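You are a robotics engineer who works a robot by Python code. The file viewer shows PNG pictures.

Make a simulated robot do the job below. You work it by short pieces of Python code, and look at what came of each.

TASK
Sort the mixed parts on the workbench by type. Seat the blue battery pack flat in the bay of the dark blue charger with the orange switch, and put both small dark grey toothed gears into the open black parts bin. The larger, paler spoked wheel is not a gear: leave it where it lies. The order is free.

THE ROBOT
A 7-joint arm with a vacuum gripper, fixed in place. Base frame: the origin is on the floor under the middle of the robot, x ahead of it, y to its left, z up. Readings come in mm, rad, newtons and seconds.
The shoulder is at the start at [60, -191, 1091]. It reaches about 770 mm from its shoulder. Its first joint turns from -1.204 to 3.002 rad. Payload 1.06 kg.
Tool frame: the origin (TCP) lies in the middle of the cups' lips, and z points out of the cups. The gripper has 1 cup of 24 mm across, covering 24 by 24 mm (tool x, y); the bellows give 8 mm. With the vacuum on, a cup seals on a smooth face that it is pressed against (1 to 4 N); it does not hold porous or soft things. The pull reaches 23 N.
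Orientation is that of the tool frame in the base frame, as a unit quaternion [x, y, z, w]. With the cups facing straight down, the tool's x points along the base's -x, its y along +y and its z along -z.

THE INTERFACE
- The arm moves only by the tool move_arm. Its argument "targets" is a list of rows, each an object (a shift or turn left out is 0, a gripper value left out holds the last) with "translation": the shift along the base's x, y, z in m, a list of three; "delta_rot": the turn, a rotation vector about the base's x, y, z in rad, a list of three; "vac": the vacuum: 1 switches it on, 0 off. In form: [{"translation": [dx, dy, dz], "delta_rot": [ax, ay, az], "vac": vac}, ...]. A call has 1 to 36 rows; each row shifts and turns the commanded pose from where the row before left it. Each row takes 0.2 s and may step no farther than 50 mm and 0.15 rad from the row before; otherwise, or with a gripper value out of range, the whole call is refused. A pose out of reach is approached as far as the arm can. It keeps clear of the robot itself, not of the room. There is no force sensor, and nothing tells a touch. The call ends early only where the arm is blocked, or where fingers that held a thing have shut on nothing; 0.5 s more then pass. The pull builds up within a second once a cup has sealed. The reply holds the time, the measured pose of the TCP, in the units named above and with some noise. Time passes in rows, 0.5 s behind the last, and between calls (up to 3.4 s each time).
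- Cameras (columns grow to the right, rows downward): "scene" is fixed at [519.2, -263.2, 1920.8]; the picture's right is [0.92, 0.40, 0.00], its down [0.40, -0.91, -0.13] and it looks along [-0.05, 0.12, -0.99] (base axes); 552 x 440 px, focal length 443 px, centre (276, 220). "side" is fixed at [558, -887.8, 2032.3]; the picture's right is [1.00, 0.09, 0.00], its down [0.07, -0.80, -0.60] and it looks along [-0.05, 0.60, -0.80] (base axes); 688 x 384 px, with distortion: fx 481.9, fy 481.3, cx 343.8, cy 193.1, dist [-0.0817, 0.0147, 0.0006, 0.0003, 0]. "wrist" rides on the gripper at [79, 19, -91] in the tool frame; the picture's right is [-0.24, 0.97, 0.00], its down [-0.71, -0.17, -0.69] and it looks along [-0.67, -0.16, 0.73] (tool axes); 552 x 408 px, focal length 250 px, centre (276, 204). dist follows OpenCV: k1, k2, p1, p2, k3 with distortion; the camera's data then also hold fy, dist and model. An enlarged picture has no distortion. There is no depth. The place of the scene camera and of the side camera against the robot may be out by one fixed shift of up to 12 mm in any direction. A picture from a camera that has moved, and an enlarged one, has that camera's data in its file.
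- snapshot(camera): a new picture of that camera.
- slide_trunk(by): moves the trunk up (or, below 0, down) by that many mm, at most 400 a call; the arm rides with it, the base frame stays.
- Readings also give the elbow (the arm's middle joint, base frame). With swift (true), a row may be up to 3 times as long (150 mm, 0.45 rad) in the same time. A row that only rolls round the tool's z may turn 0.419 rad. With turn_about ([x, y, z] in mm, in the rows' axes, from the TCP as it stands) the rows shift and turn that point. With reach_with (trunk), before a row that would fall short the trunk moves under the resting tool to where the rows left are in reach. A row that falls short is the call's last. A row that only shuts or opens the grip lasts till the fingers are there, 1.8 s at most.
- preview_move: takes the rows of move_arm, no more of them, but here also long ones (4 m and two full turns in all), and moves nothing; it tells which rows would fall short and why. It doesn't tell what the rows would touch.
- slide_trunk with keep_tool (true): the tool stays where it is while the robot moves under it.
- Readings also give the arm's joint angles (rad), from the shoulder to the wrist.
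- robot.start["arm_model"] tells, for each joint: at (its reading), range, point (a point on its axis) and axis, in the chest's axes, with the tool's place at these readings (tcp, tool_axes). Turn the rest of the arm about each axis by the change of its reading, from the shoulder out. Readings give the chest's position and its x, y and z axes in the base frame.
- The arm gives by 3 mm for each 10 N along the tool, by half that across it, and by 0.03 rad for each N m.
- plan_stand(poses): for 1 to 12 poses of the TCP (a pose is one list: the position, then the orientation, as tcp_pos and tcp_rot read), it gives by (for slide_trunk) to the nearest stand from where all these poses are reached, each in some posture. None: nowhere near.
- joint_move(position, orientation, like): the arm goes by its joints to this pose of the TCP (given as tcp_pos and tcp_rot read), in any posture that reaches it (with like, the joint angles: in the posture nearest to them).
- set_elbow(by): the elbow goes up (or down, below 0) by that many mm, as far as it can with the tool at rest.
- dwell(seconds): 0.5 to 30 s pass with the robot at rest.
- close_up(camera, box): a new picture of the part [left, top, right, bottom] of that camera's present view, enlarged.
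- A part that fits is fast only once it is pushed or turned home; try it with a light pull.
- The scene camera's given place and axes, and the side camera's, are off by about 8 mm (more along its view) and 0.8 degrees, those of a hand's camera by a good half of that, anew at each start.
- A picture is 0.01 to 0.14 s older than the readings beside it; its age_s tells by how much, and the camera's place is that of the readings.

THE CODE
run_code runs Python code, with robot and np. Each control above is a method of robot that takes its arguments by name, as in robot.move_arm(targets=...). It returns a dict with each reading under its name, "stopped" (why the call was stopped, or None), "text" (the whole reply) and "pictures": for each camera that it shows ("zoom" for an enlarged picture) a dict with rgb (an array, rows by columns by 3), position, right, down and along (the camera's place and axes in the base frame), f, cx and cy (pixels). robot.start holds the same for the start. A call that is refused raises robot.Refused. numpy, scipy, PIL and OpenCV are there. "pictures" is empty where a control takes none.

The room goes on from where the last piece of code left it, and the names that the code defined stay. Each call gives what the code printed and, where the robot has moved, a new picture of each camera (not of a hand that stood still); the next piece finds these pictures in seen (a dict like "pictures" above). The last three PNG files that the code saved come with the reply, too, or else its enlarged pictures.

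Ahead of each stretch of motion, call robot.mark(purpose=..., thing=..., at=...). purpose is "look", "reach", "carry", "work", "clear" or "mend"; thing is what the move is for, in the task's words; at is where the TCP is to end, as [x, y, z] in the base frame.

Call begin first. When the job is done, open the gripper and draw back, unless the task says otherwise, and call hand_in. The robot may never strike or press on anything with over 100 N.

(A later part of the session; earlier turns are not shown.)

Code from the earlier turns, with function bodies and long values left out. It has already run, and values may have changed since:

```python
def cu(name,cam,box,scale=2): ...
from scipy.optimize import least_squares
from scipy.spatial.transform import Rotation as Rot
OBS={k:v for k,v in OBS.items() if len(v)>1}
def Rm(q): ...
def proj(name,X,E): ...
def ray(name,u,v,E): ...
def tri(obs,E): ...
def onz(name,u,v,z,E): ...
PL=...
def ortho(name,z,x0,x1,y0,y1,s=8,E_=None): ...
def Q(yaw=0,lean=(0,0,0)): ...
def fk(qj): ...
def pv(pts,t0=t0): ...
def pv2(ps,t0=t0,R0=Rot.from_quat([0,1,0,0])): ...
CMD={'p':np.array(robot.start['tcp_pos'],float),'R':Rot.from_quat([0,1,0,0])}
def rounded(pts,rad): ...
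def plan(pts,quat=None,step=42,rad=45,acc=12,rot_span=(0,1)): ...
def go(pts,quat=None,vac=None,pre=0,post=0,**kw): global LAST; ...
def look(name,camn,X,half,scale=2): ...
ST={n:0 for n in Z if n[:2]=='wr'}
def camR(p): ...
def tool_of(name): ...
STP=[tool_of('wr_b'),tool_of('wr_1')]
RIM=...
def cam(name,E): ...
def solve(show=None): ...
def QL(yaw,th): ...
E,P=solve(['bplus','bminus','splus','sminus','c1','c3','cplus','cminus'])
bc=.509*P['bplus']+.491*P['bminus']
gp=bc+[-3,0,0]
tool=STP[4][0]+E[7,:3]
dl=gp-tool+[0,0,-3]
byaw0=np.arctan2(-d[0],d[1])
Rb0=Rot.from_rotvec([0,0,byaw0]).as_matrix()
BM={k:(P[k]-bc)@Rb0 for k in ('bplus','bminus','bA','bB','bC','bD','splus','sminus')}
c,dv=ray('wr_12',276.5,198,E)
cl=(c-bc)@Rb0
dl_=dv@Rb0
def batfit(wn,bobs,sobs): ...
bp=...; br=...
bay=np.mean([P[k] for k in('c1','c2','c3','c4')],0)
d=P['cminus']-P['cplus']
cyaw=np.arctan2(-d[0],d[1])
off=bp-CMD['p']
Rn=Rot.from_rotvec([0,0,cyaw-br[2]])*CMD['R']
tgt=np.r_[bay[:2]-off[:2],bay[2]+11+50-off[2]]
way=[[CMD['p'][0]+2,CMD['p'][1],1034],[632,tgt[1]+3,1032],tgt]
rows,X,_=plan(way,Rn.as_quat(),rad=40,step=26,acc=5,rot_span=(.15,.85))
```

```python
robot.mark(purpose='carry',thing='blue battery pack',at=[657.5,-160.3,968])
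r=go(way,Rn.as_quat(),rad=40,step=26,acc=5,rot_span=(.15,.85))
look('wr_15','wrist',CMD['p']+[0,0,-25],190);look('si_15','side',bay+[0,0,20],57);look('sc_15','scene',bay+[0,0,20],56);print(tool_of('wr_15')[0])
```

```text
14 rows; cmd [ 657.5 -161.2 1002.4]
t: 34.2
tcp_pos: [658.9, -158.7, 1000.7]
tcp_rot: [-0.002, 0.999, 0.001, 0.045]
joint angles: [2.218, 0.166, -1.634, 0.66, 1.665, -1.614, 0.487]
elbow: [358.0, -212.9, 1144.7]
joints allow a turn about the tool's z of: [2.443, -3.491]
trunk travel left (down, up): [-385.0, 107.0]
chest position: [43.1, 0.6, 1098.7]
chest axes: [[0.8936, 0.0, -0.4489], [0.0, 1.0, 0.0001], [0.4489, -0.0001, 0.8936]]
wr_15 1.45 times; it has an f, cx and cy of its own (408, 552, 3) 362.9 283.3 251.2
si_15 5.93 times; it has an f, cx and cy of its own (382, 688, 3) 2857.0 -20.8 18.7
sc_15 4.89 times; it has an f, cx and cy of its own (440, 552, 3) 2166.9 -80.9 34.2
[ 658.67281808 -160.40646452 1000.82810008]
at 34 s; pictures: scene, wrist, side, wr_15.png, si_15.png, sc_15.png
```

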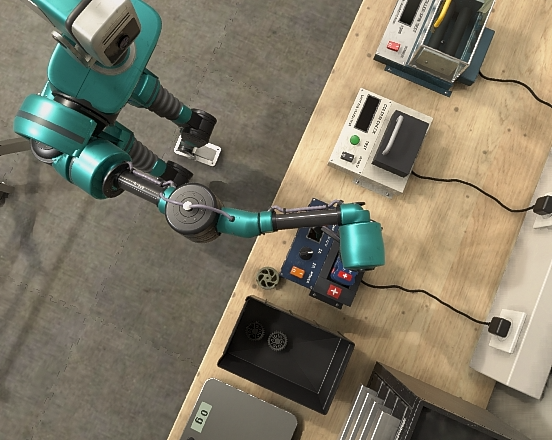

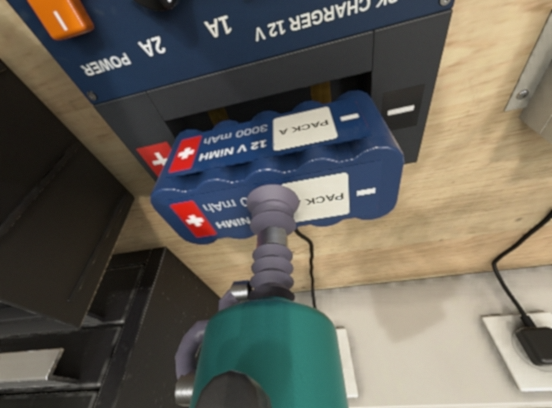

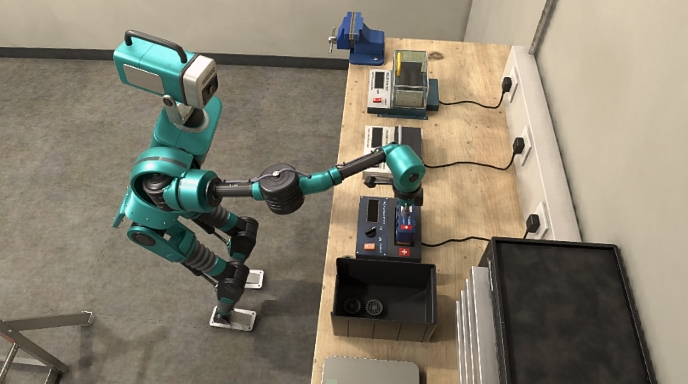

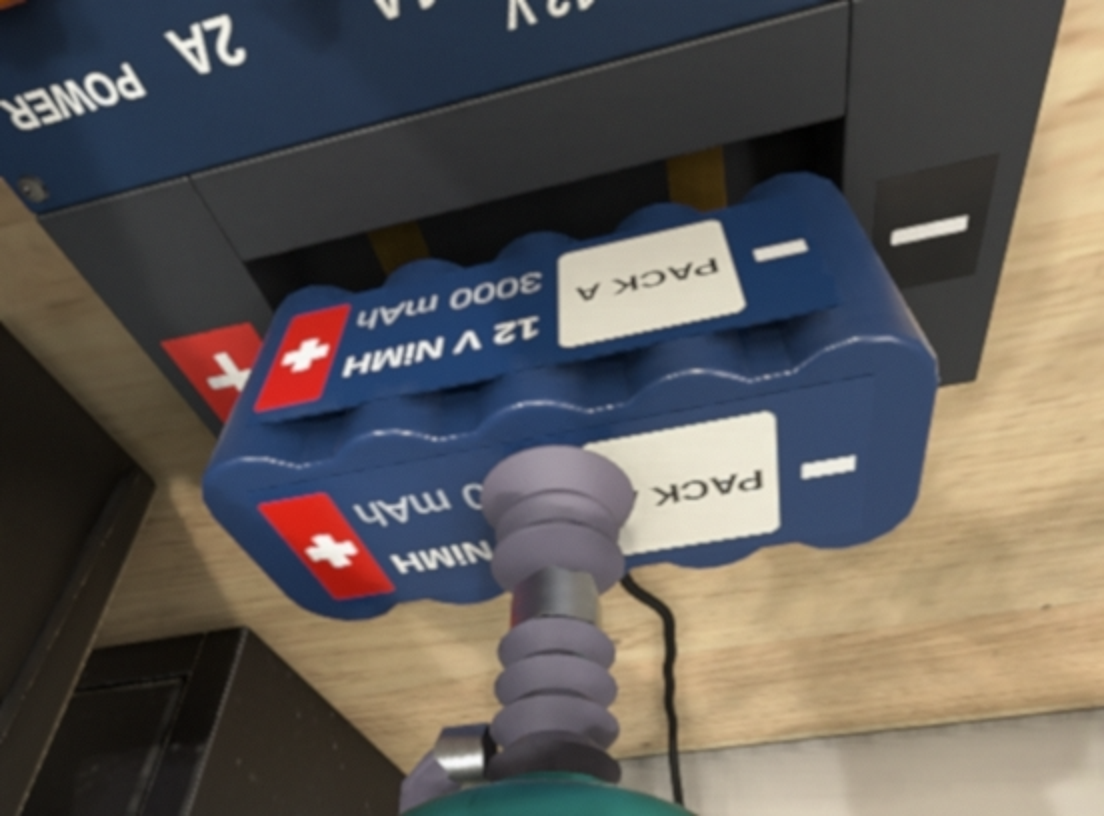

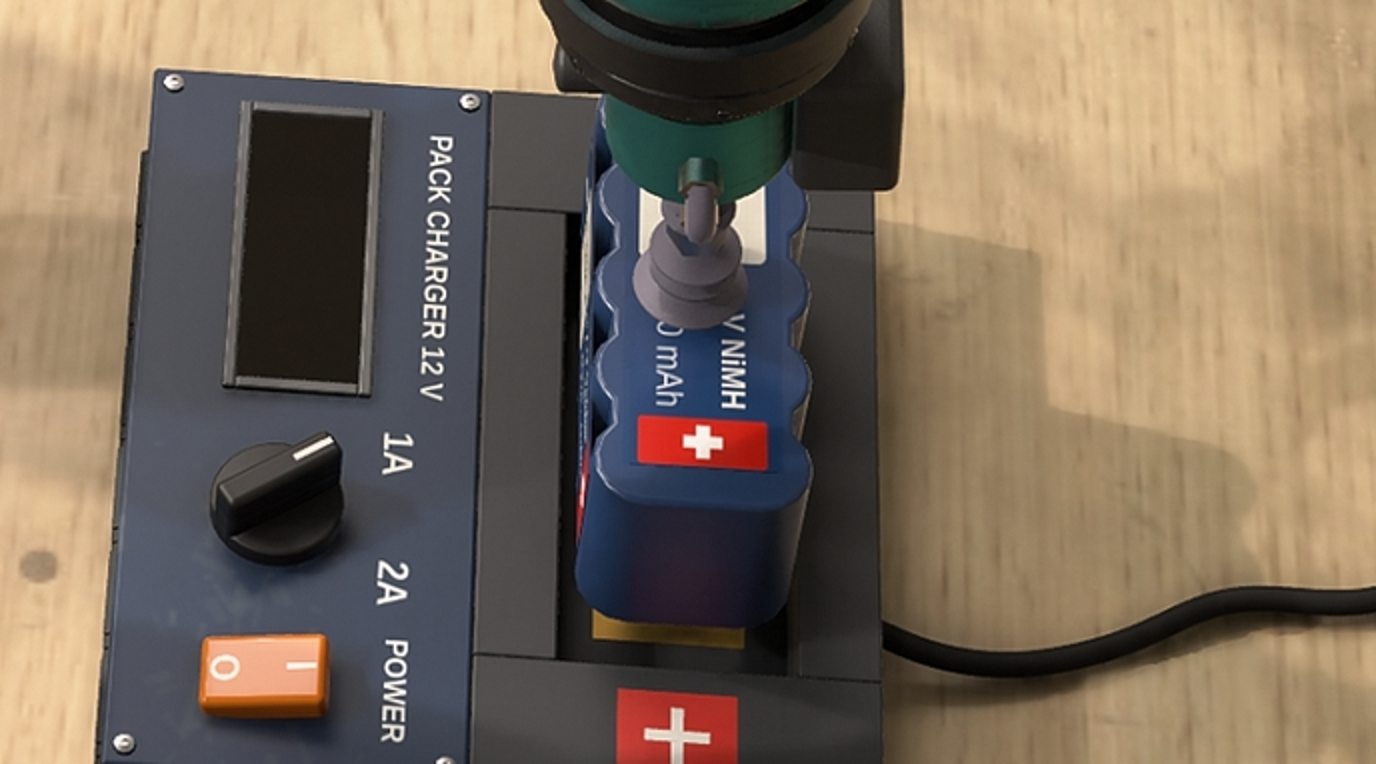

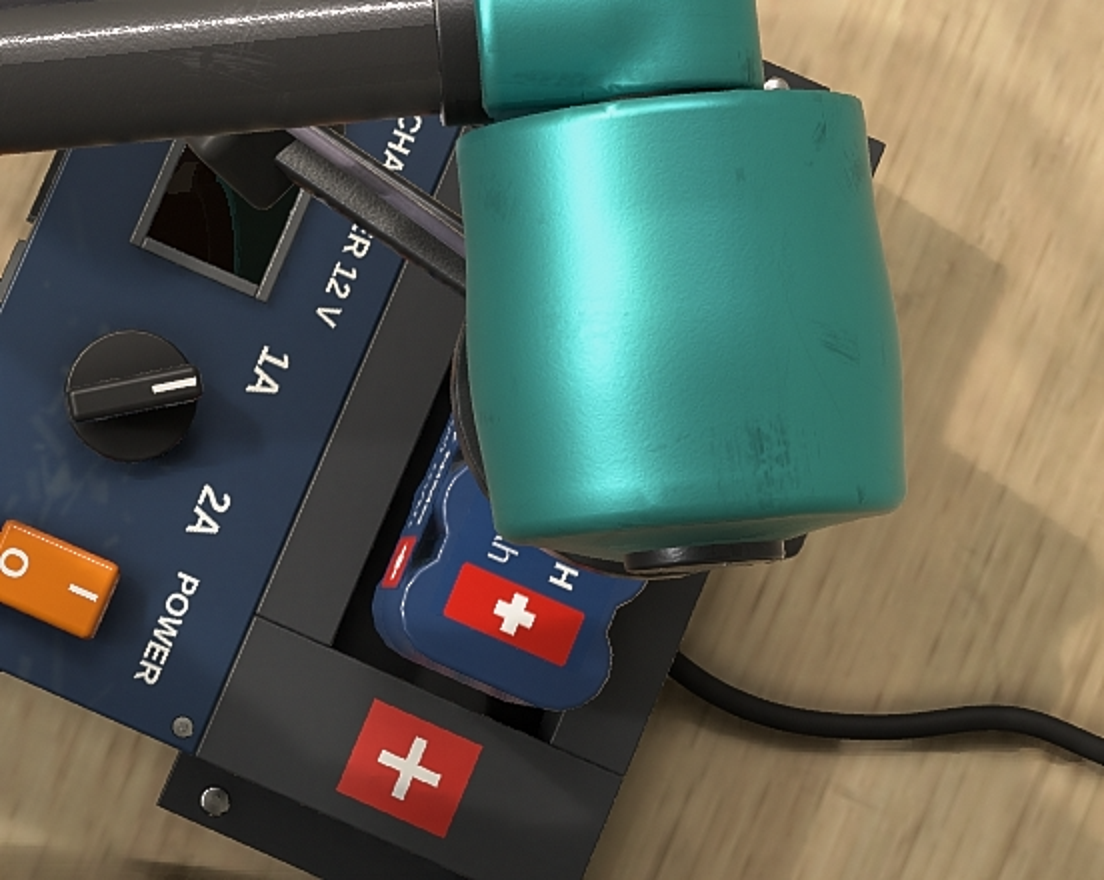

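```python
bp,br=batfit(['wr_15'],[('bplus','wr_15',331.5,551),('bminus','wr_15',828.5,467),('splus','wr_15',305,355),('sminus','wr_15',780.5,251),('bA','wr_15',326,491),('bB','wr_15',395,592),('bC','wr_15',335,600),('bD','wr_15',258,504),('bplus','sc_15',514,614),('bplus','si_15',702.5,442.5)],
 [('cminus','wr_15',929.5,230.5),('c1','wr_15',844,116),('c4','wr_15',243,261),('s4','wr_15',32,190)])
Rb=Rot.from_rotvec(br).as_matrix()
for s in ([-23,57],[23,57],[23,-57],[-23,-57]): print((bp+Rb@np.array(s+[-50.])).round(1))
print([P[k].round(1) for k in('c1','c2','c3','c4')]); print('bottom centre - bay',bp+Rb@[0,0,-50]-bay)
```

```text
bat top centre [ 658.8 -159.6  999. ] rot [-0.0007 -0.0147  0.0019] tool [ 657.2 -159.6 1000.1] res [0.5 0.5 0.3 0.2 0.8 1.1 0.8 0.3 0.2 0.8 0.6 0.5 1.2 0.8]
[ 636.4 -102.7  948.7]
[ 682.4 -102.6  949.3]
[ 682.6 -216.6  949.4]
[ 636.6 -216.7  948.8]
[array([ 632.7, -100.7,  939.7]), array([ 685.9, -100.1,  939.3]), array([ 686.5, -220.2,  939.2]), array([ 633.3, -220.2,  939.4])]
bottom centre - bay [-0.07903533  0.66127136  9.65871867]
at 34 s; pictures: none, as the robot has not moved
```

```python
robot.mark(purpose='carry',thing='blue battery pack',at=[657.3,-160.3,967])
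r=go([CMD['p']+[0,-.8,-36]],step=9,acc=3.5)
look('wr_16','wrist',CMD['p']+[0,0,-20],190);look('si_16','side',bay+[0,0,0],57);look('sc_16','scene',bay+[0,0,20],56);print(tool_of('wr_16')[0])
```

```text
7 rows; cmd [ 657.5 -162.   966.4]
t: 35.9
tcp_pos: [658.9, -159.3, 969.6]
tcp_rot: [-0.002, 0.999, 0.0, 0.045]
joint angles: [2.162, 0.209, -1.634, 0.744, 1.637, -1.56, 0.529]
elbow: [359.7, -226.1, 1124.3]
joints allow a turn about the tool's z of: [2.443, -3.491]
trunk travel left (down, up): [-385.0, 107.0]
chest position: [42.6, 0.7, 1098.8]
chest axes: [[0.8939, 0.0, -0.4483], [0.0, 1.0, 0.0], [0.4483, 0.0, 0.8939]]
wr_16 1.45 times; it has an f, cx and cy of its own (408, 552, 3) 363.0 287.6 246.1
si_16 6.00 times; it has an f, cx and cy of its own (382, 688, 3) 2889.3 -19.1 -10.5
sc_16 4.89 times; it has an f, cx and cy of its own (440, 552, 3) 2166.9 -80.9 34.2
[ 658.71708175 -159.84152485  967.53085902]
at 36 s; pictures: scene, wrist, side, wr_16.png, si_16.png, sc_16.png
```

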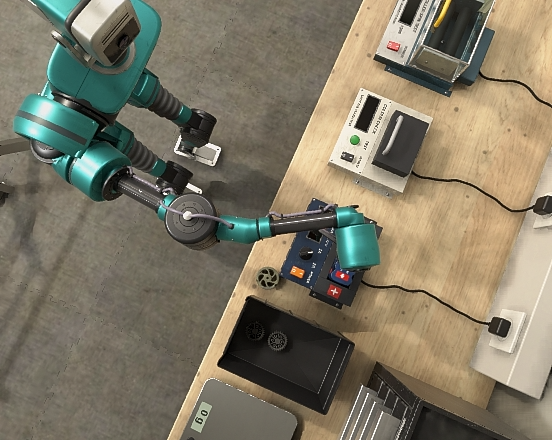

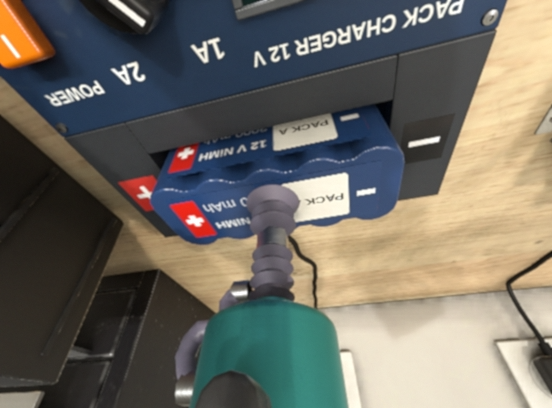

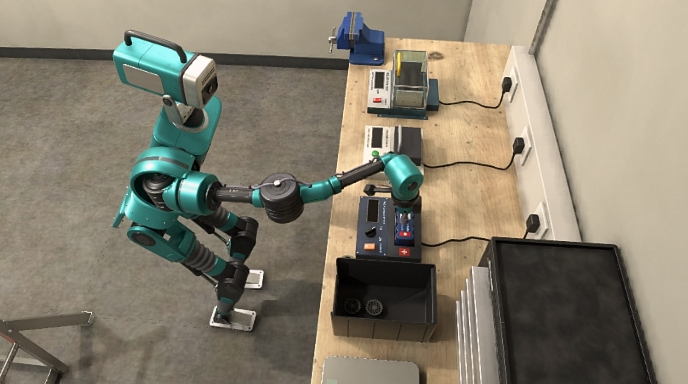

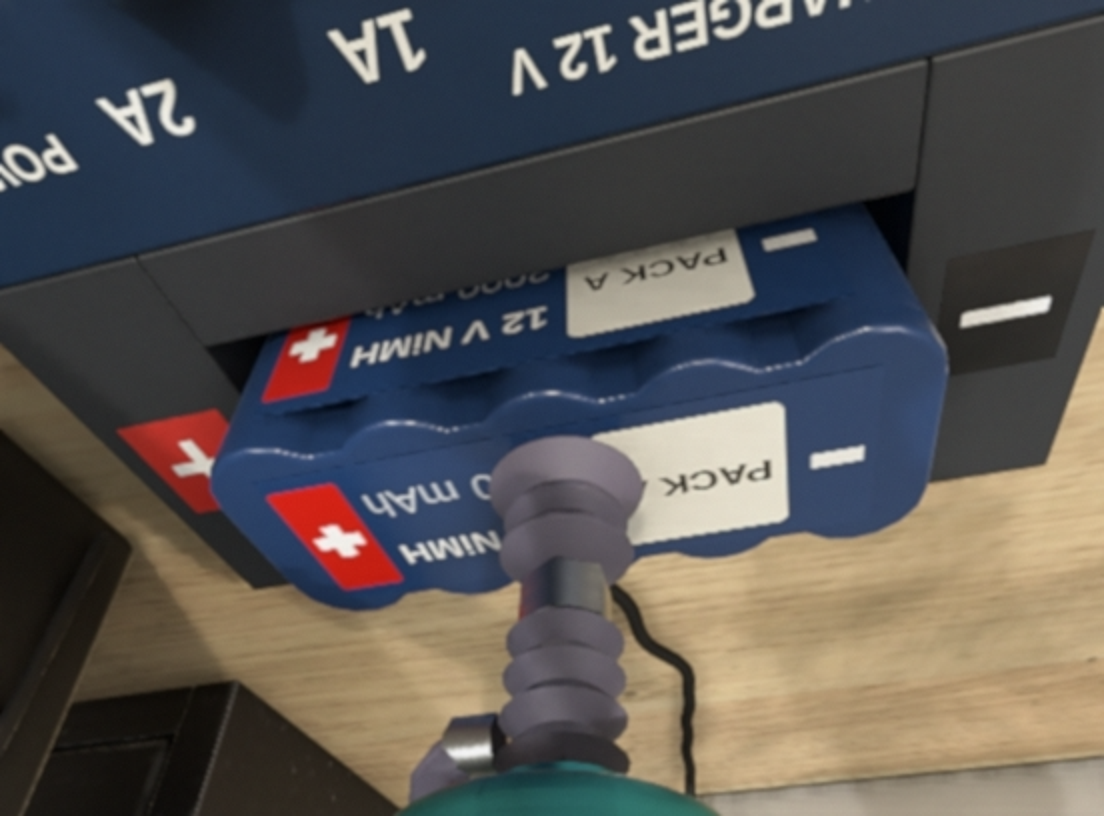

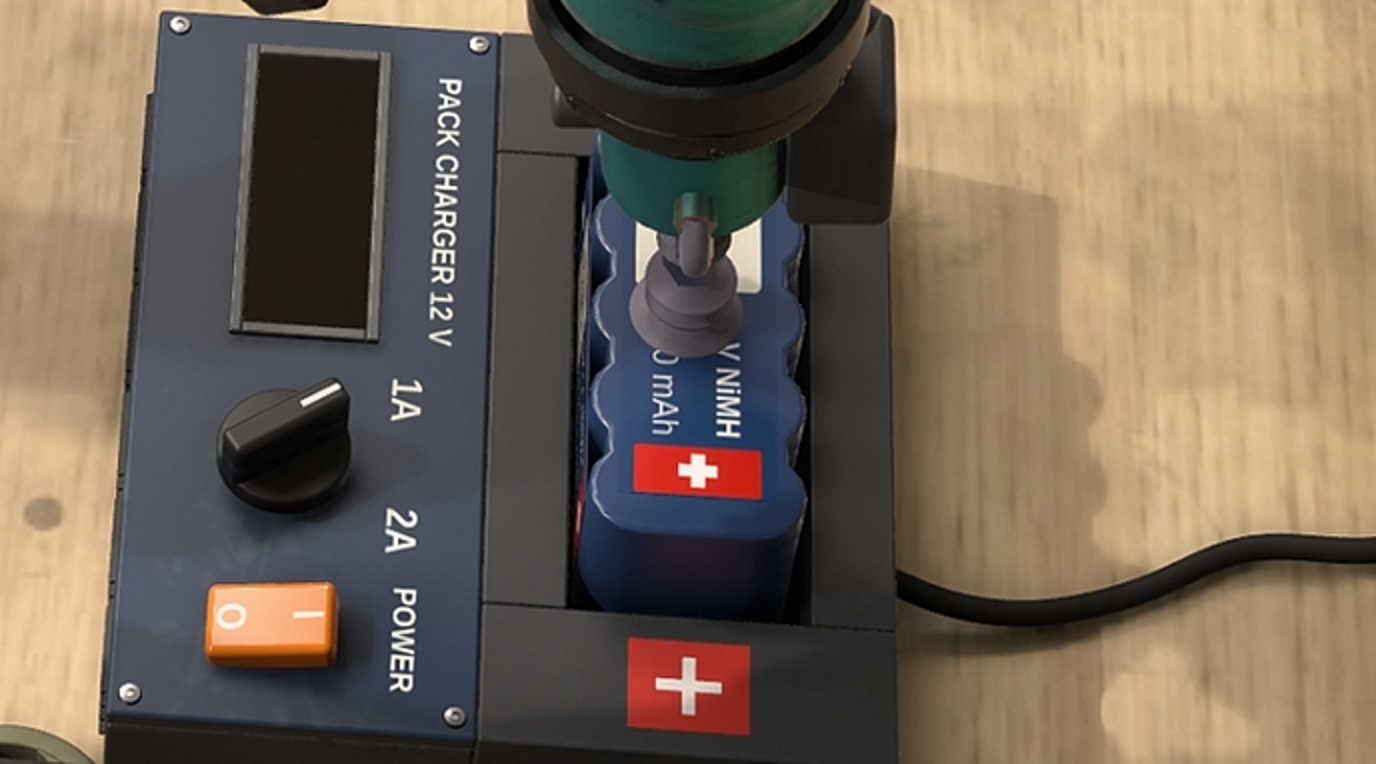

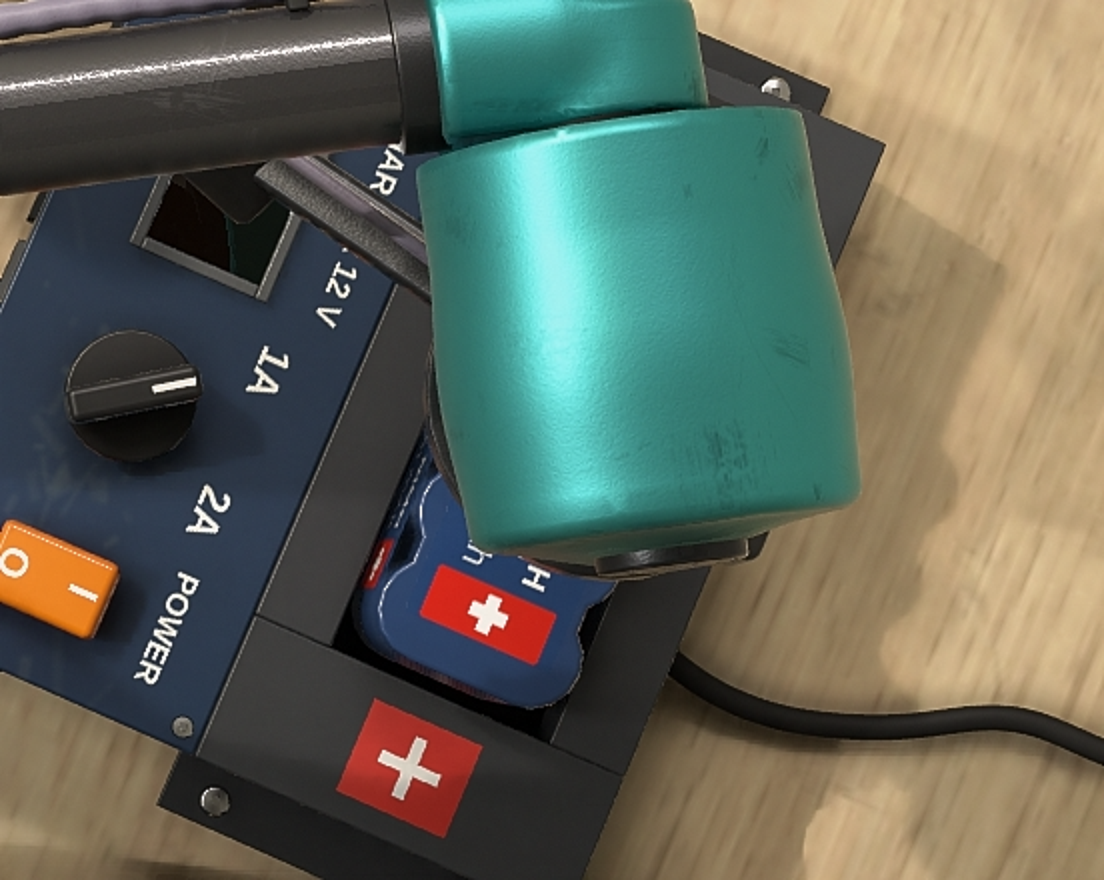

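```python
bp,br=batfit(['wr_16'],[('bplus','wr_16',340.5,541.5),('bminus','wr_16',837.5,458),('splus','wr_16',313,345),('sminus','wr_16',789.5,240.5),('bA','wr_16',334,482),('bB','wr_16',404,582),('bC','wr_16',343,590),('bD','wr_16',266,494),('bplus','sc_16',488,614.5),('bplus','si_16',698,470.5)],
 [('cminus','wr_16',1005.5,312),('c1','wr_16',916,189),('c4','wr_16',205,347)])
print('battery height',bc[2]-P['knot1'][2],'bay floor',np.mean([P[k][2] for k in PL[4]]),'bottom now',bp[2]-(bc[2]-P['knot1'][2]))
```

```text
bat top centre [ 658.7 -160.2  967.2] rot [-0.0028 -0.0089 -0.0003] tool [ 657.2 -160.2  968. ] res [0.4 0.5 0.2 0.5 0.5 0.8 0.9 0.5 0.9 0.1 1.4 1.2 0.4]
battery height 50.05809388872376 bay floor 918.0253295015435 bottom now 917.1508474152564
at 36 s; pictures: none, as the robot has not moved
```

```python
robot.mark(purpose='clear',thing='blue battery pack',at=[540,-140,1085])
r=go([CMD['p']+[-4,0,38],[540,-140,1085]],vac=0,pre=3,rad=25,step=42,acc=9)
look('wr_17','wrist',bay+[0,0,20],130);look('si_17','side',[610,-270,930],100);look('sc_17','scene',[610,-270,930],130);
```

```text
12 rows; cmd [ 540. -140. 1085.]
t: 39.2
tcp_pos: [540.9, -137.3, 1086.3]
tcp_rot: [-0.001, 0.999, 0.0, 0.045]
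joint angles: [2.433, 0.548, -1.58, 1.541, 1.833, -1.728, 1.009]
elbow: [310.6, -325.9, 1195.7]
joints allow a turn about the tool's z of: [2.094, -4.014]
trunk travel left (down, up): [-385.0, 107.0]
chest position: [42.5, 0.7, 1099.4]
chest axes: [[0.8944, 0.0, -0.4473], [0.0, 1.0, 0.0], [0.4473, 0.0, 0.8944]]
wr_17 2.12 times; it has an f, cx and cy of its own (408, 552, 3) 530.6 271.8 227.4
si_17 3.36 times; it has an f, cx and cy of its own (382, 688, 3) 1620.9 206.5 -47.0
sc_17 2.12 times; it has an f, cx and cy of its own (440, 552, 3) 937.6 210.4 61.3
at 39 s; pictures: scene, wrist, side, wr_17.png, si_17.png, sc_17.png
```

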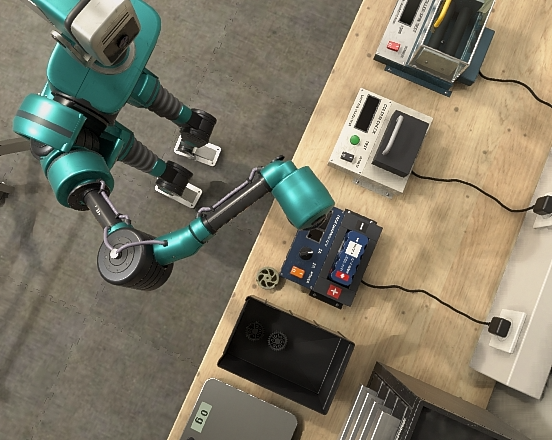

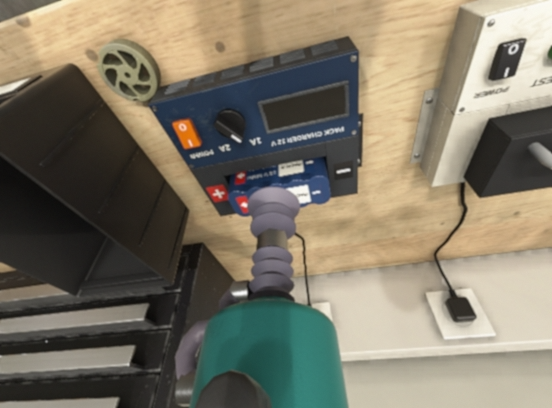

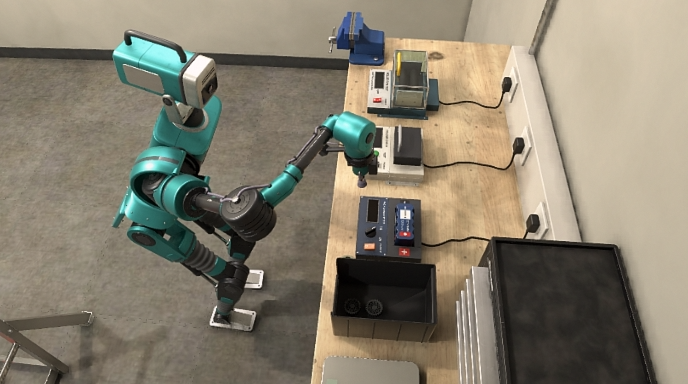

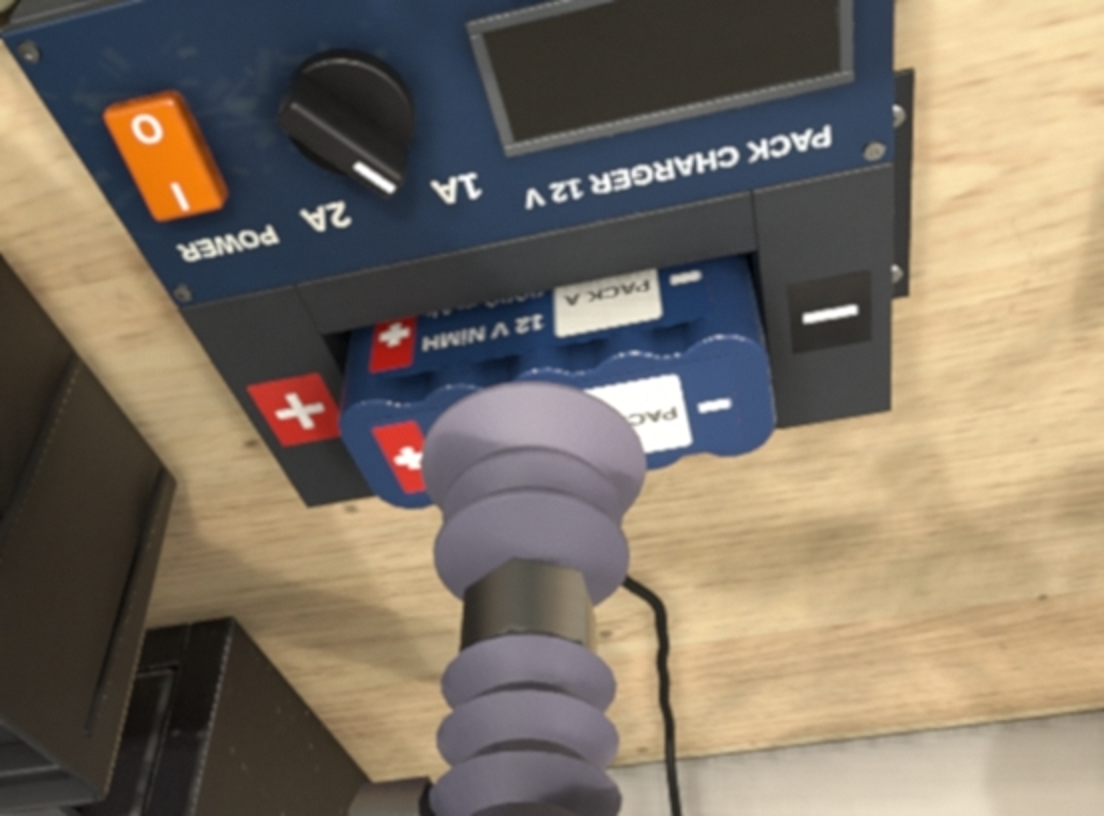

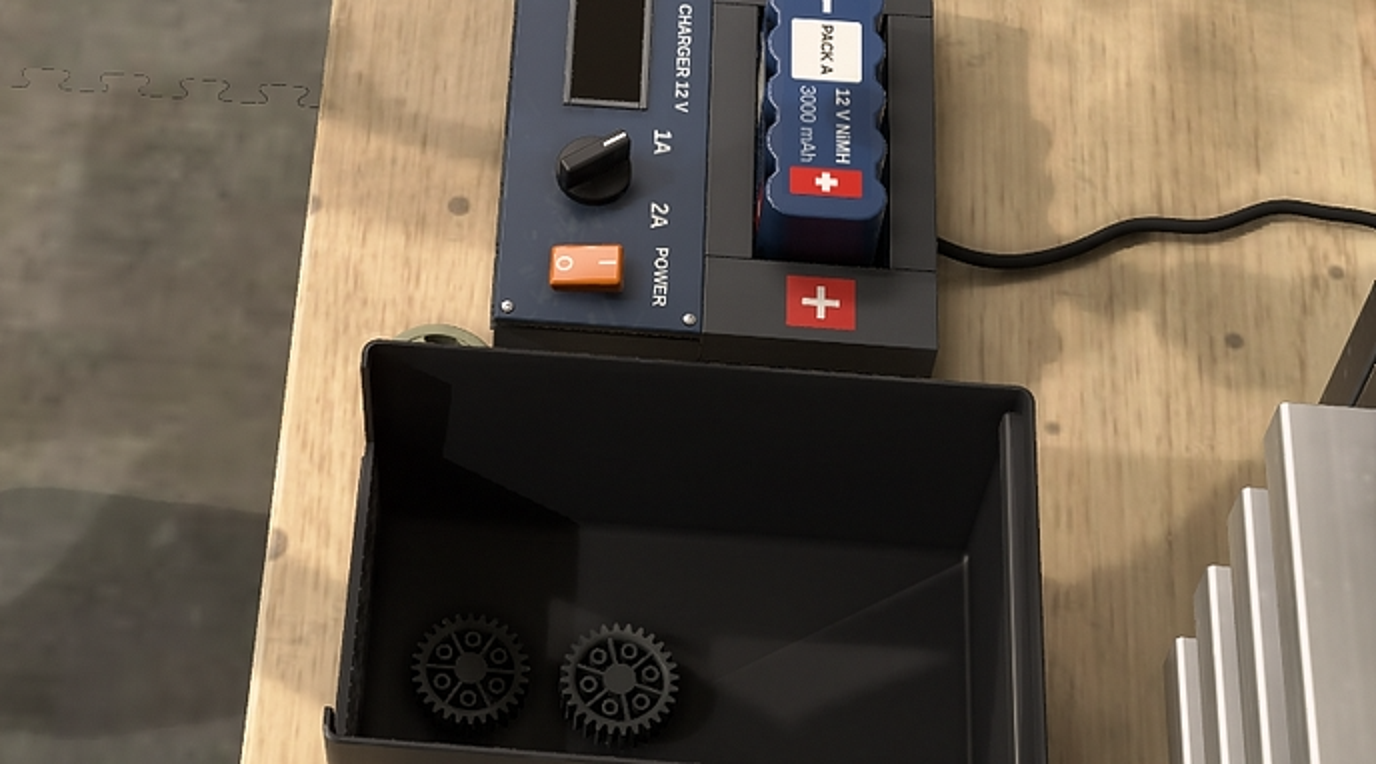

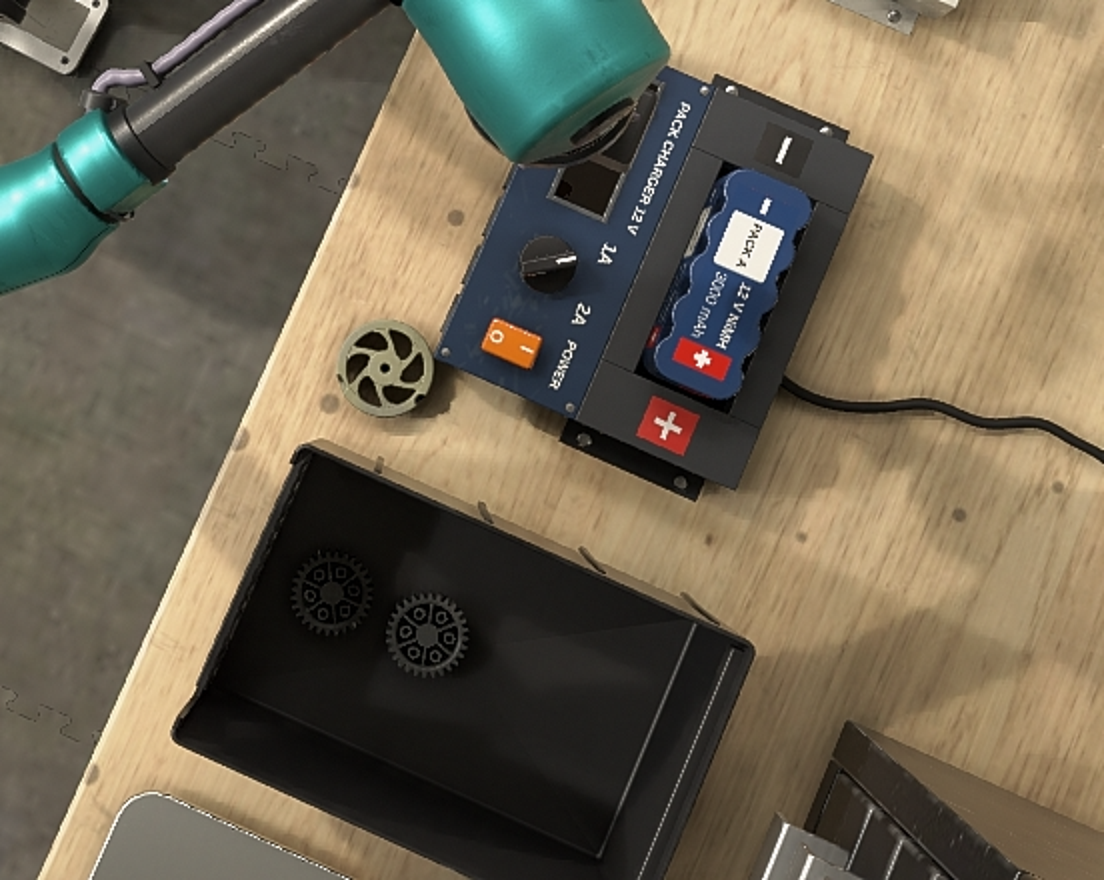

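```python
print('plus',tri([('sc_17',702,358.5),('si_17',826,182),('wr_17',410,459)],E).round(1),'minus',tri([('sc_17',766,206),('wr_17',715,406)],E).round(1))
print('wheel',onz('sc_17',385,368,P['wheel'][2],E).round(1),P['wheel'].round(1))
print('switch I',tri([('sc_17',527,349),('si_17',608,263),('wr_17',180,196)],E).round(1),P['swI'].round(1))
```

```text
plus [ 658.8 -201.2  968.7] minus [ 658.1 -117.5  969.9]
wheel [ 514.7 -270.5  914.5] [ 514.8 -270.5  914.5]
switch I [ 578.  -231.9  948.5] [ 577.4 -231.9  948.4]
at 39 s; pictures: none, as the robot has not moved
```

Request:
hand_in()

```text
Handed in.
```

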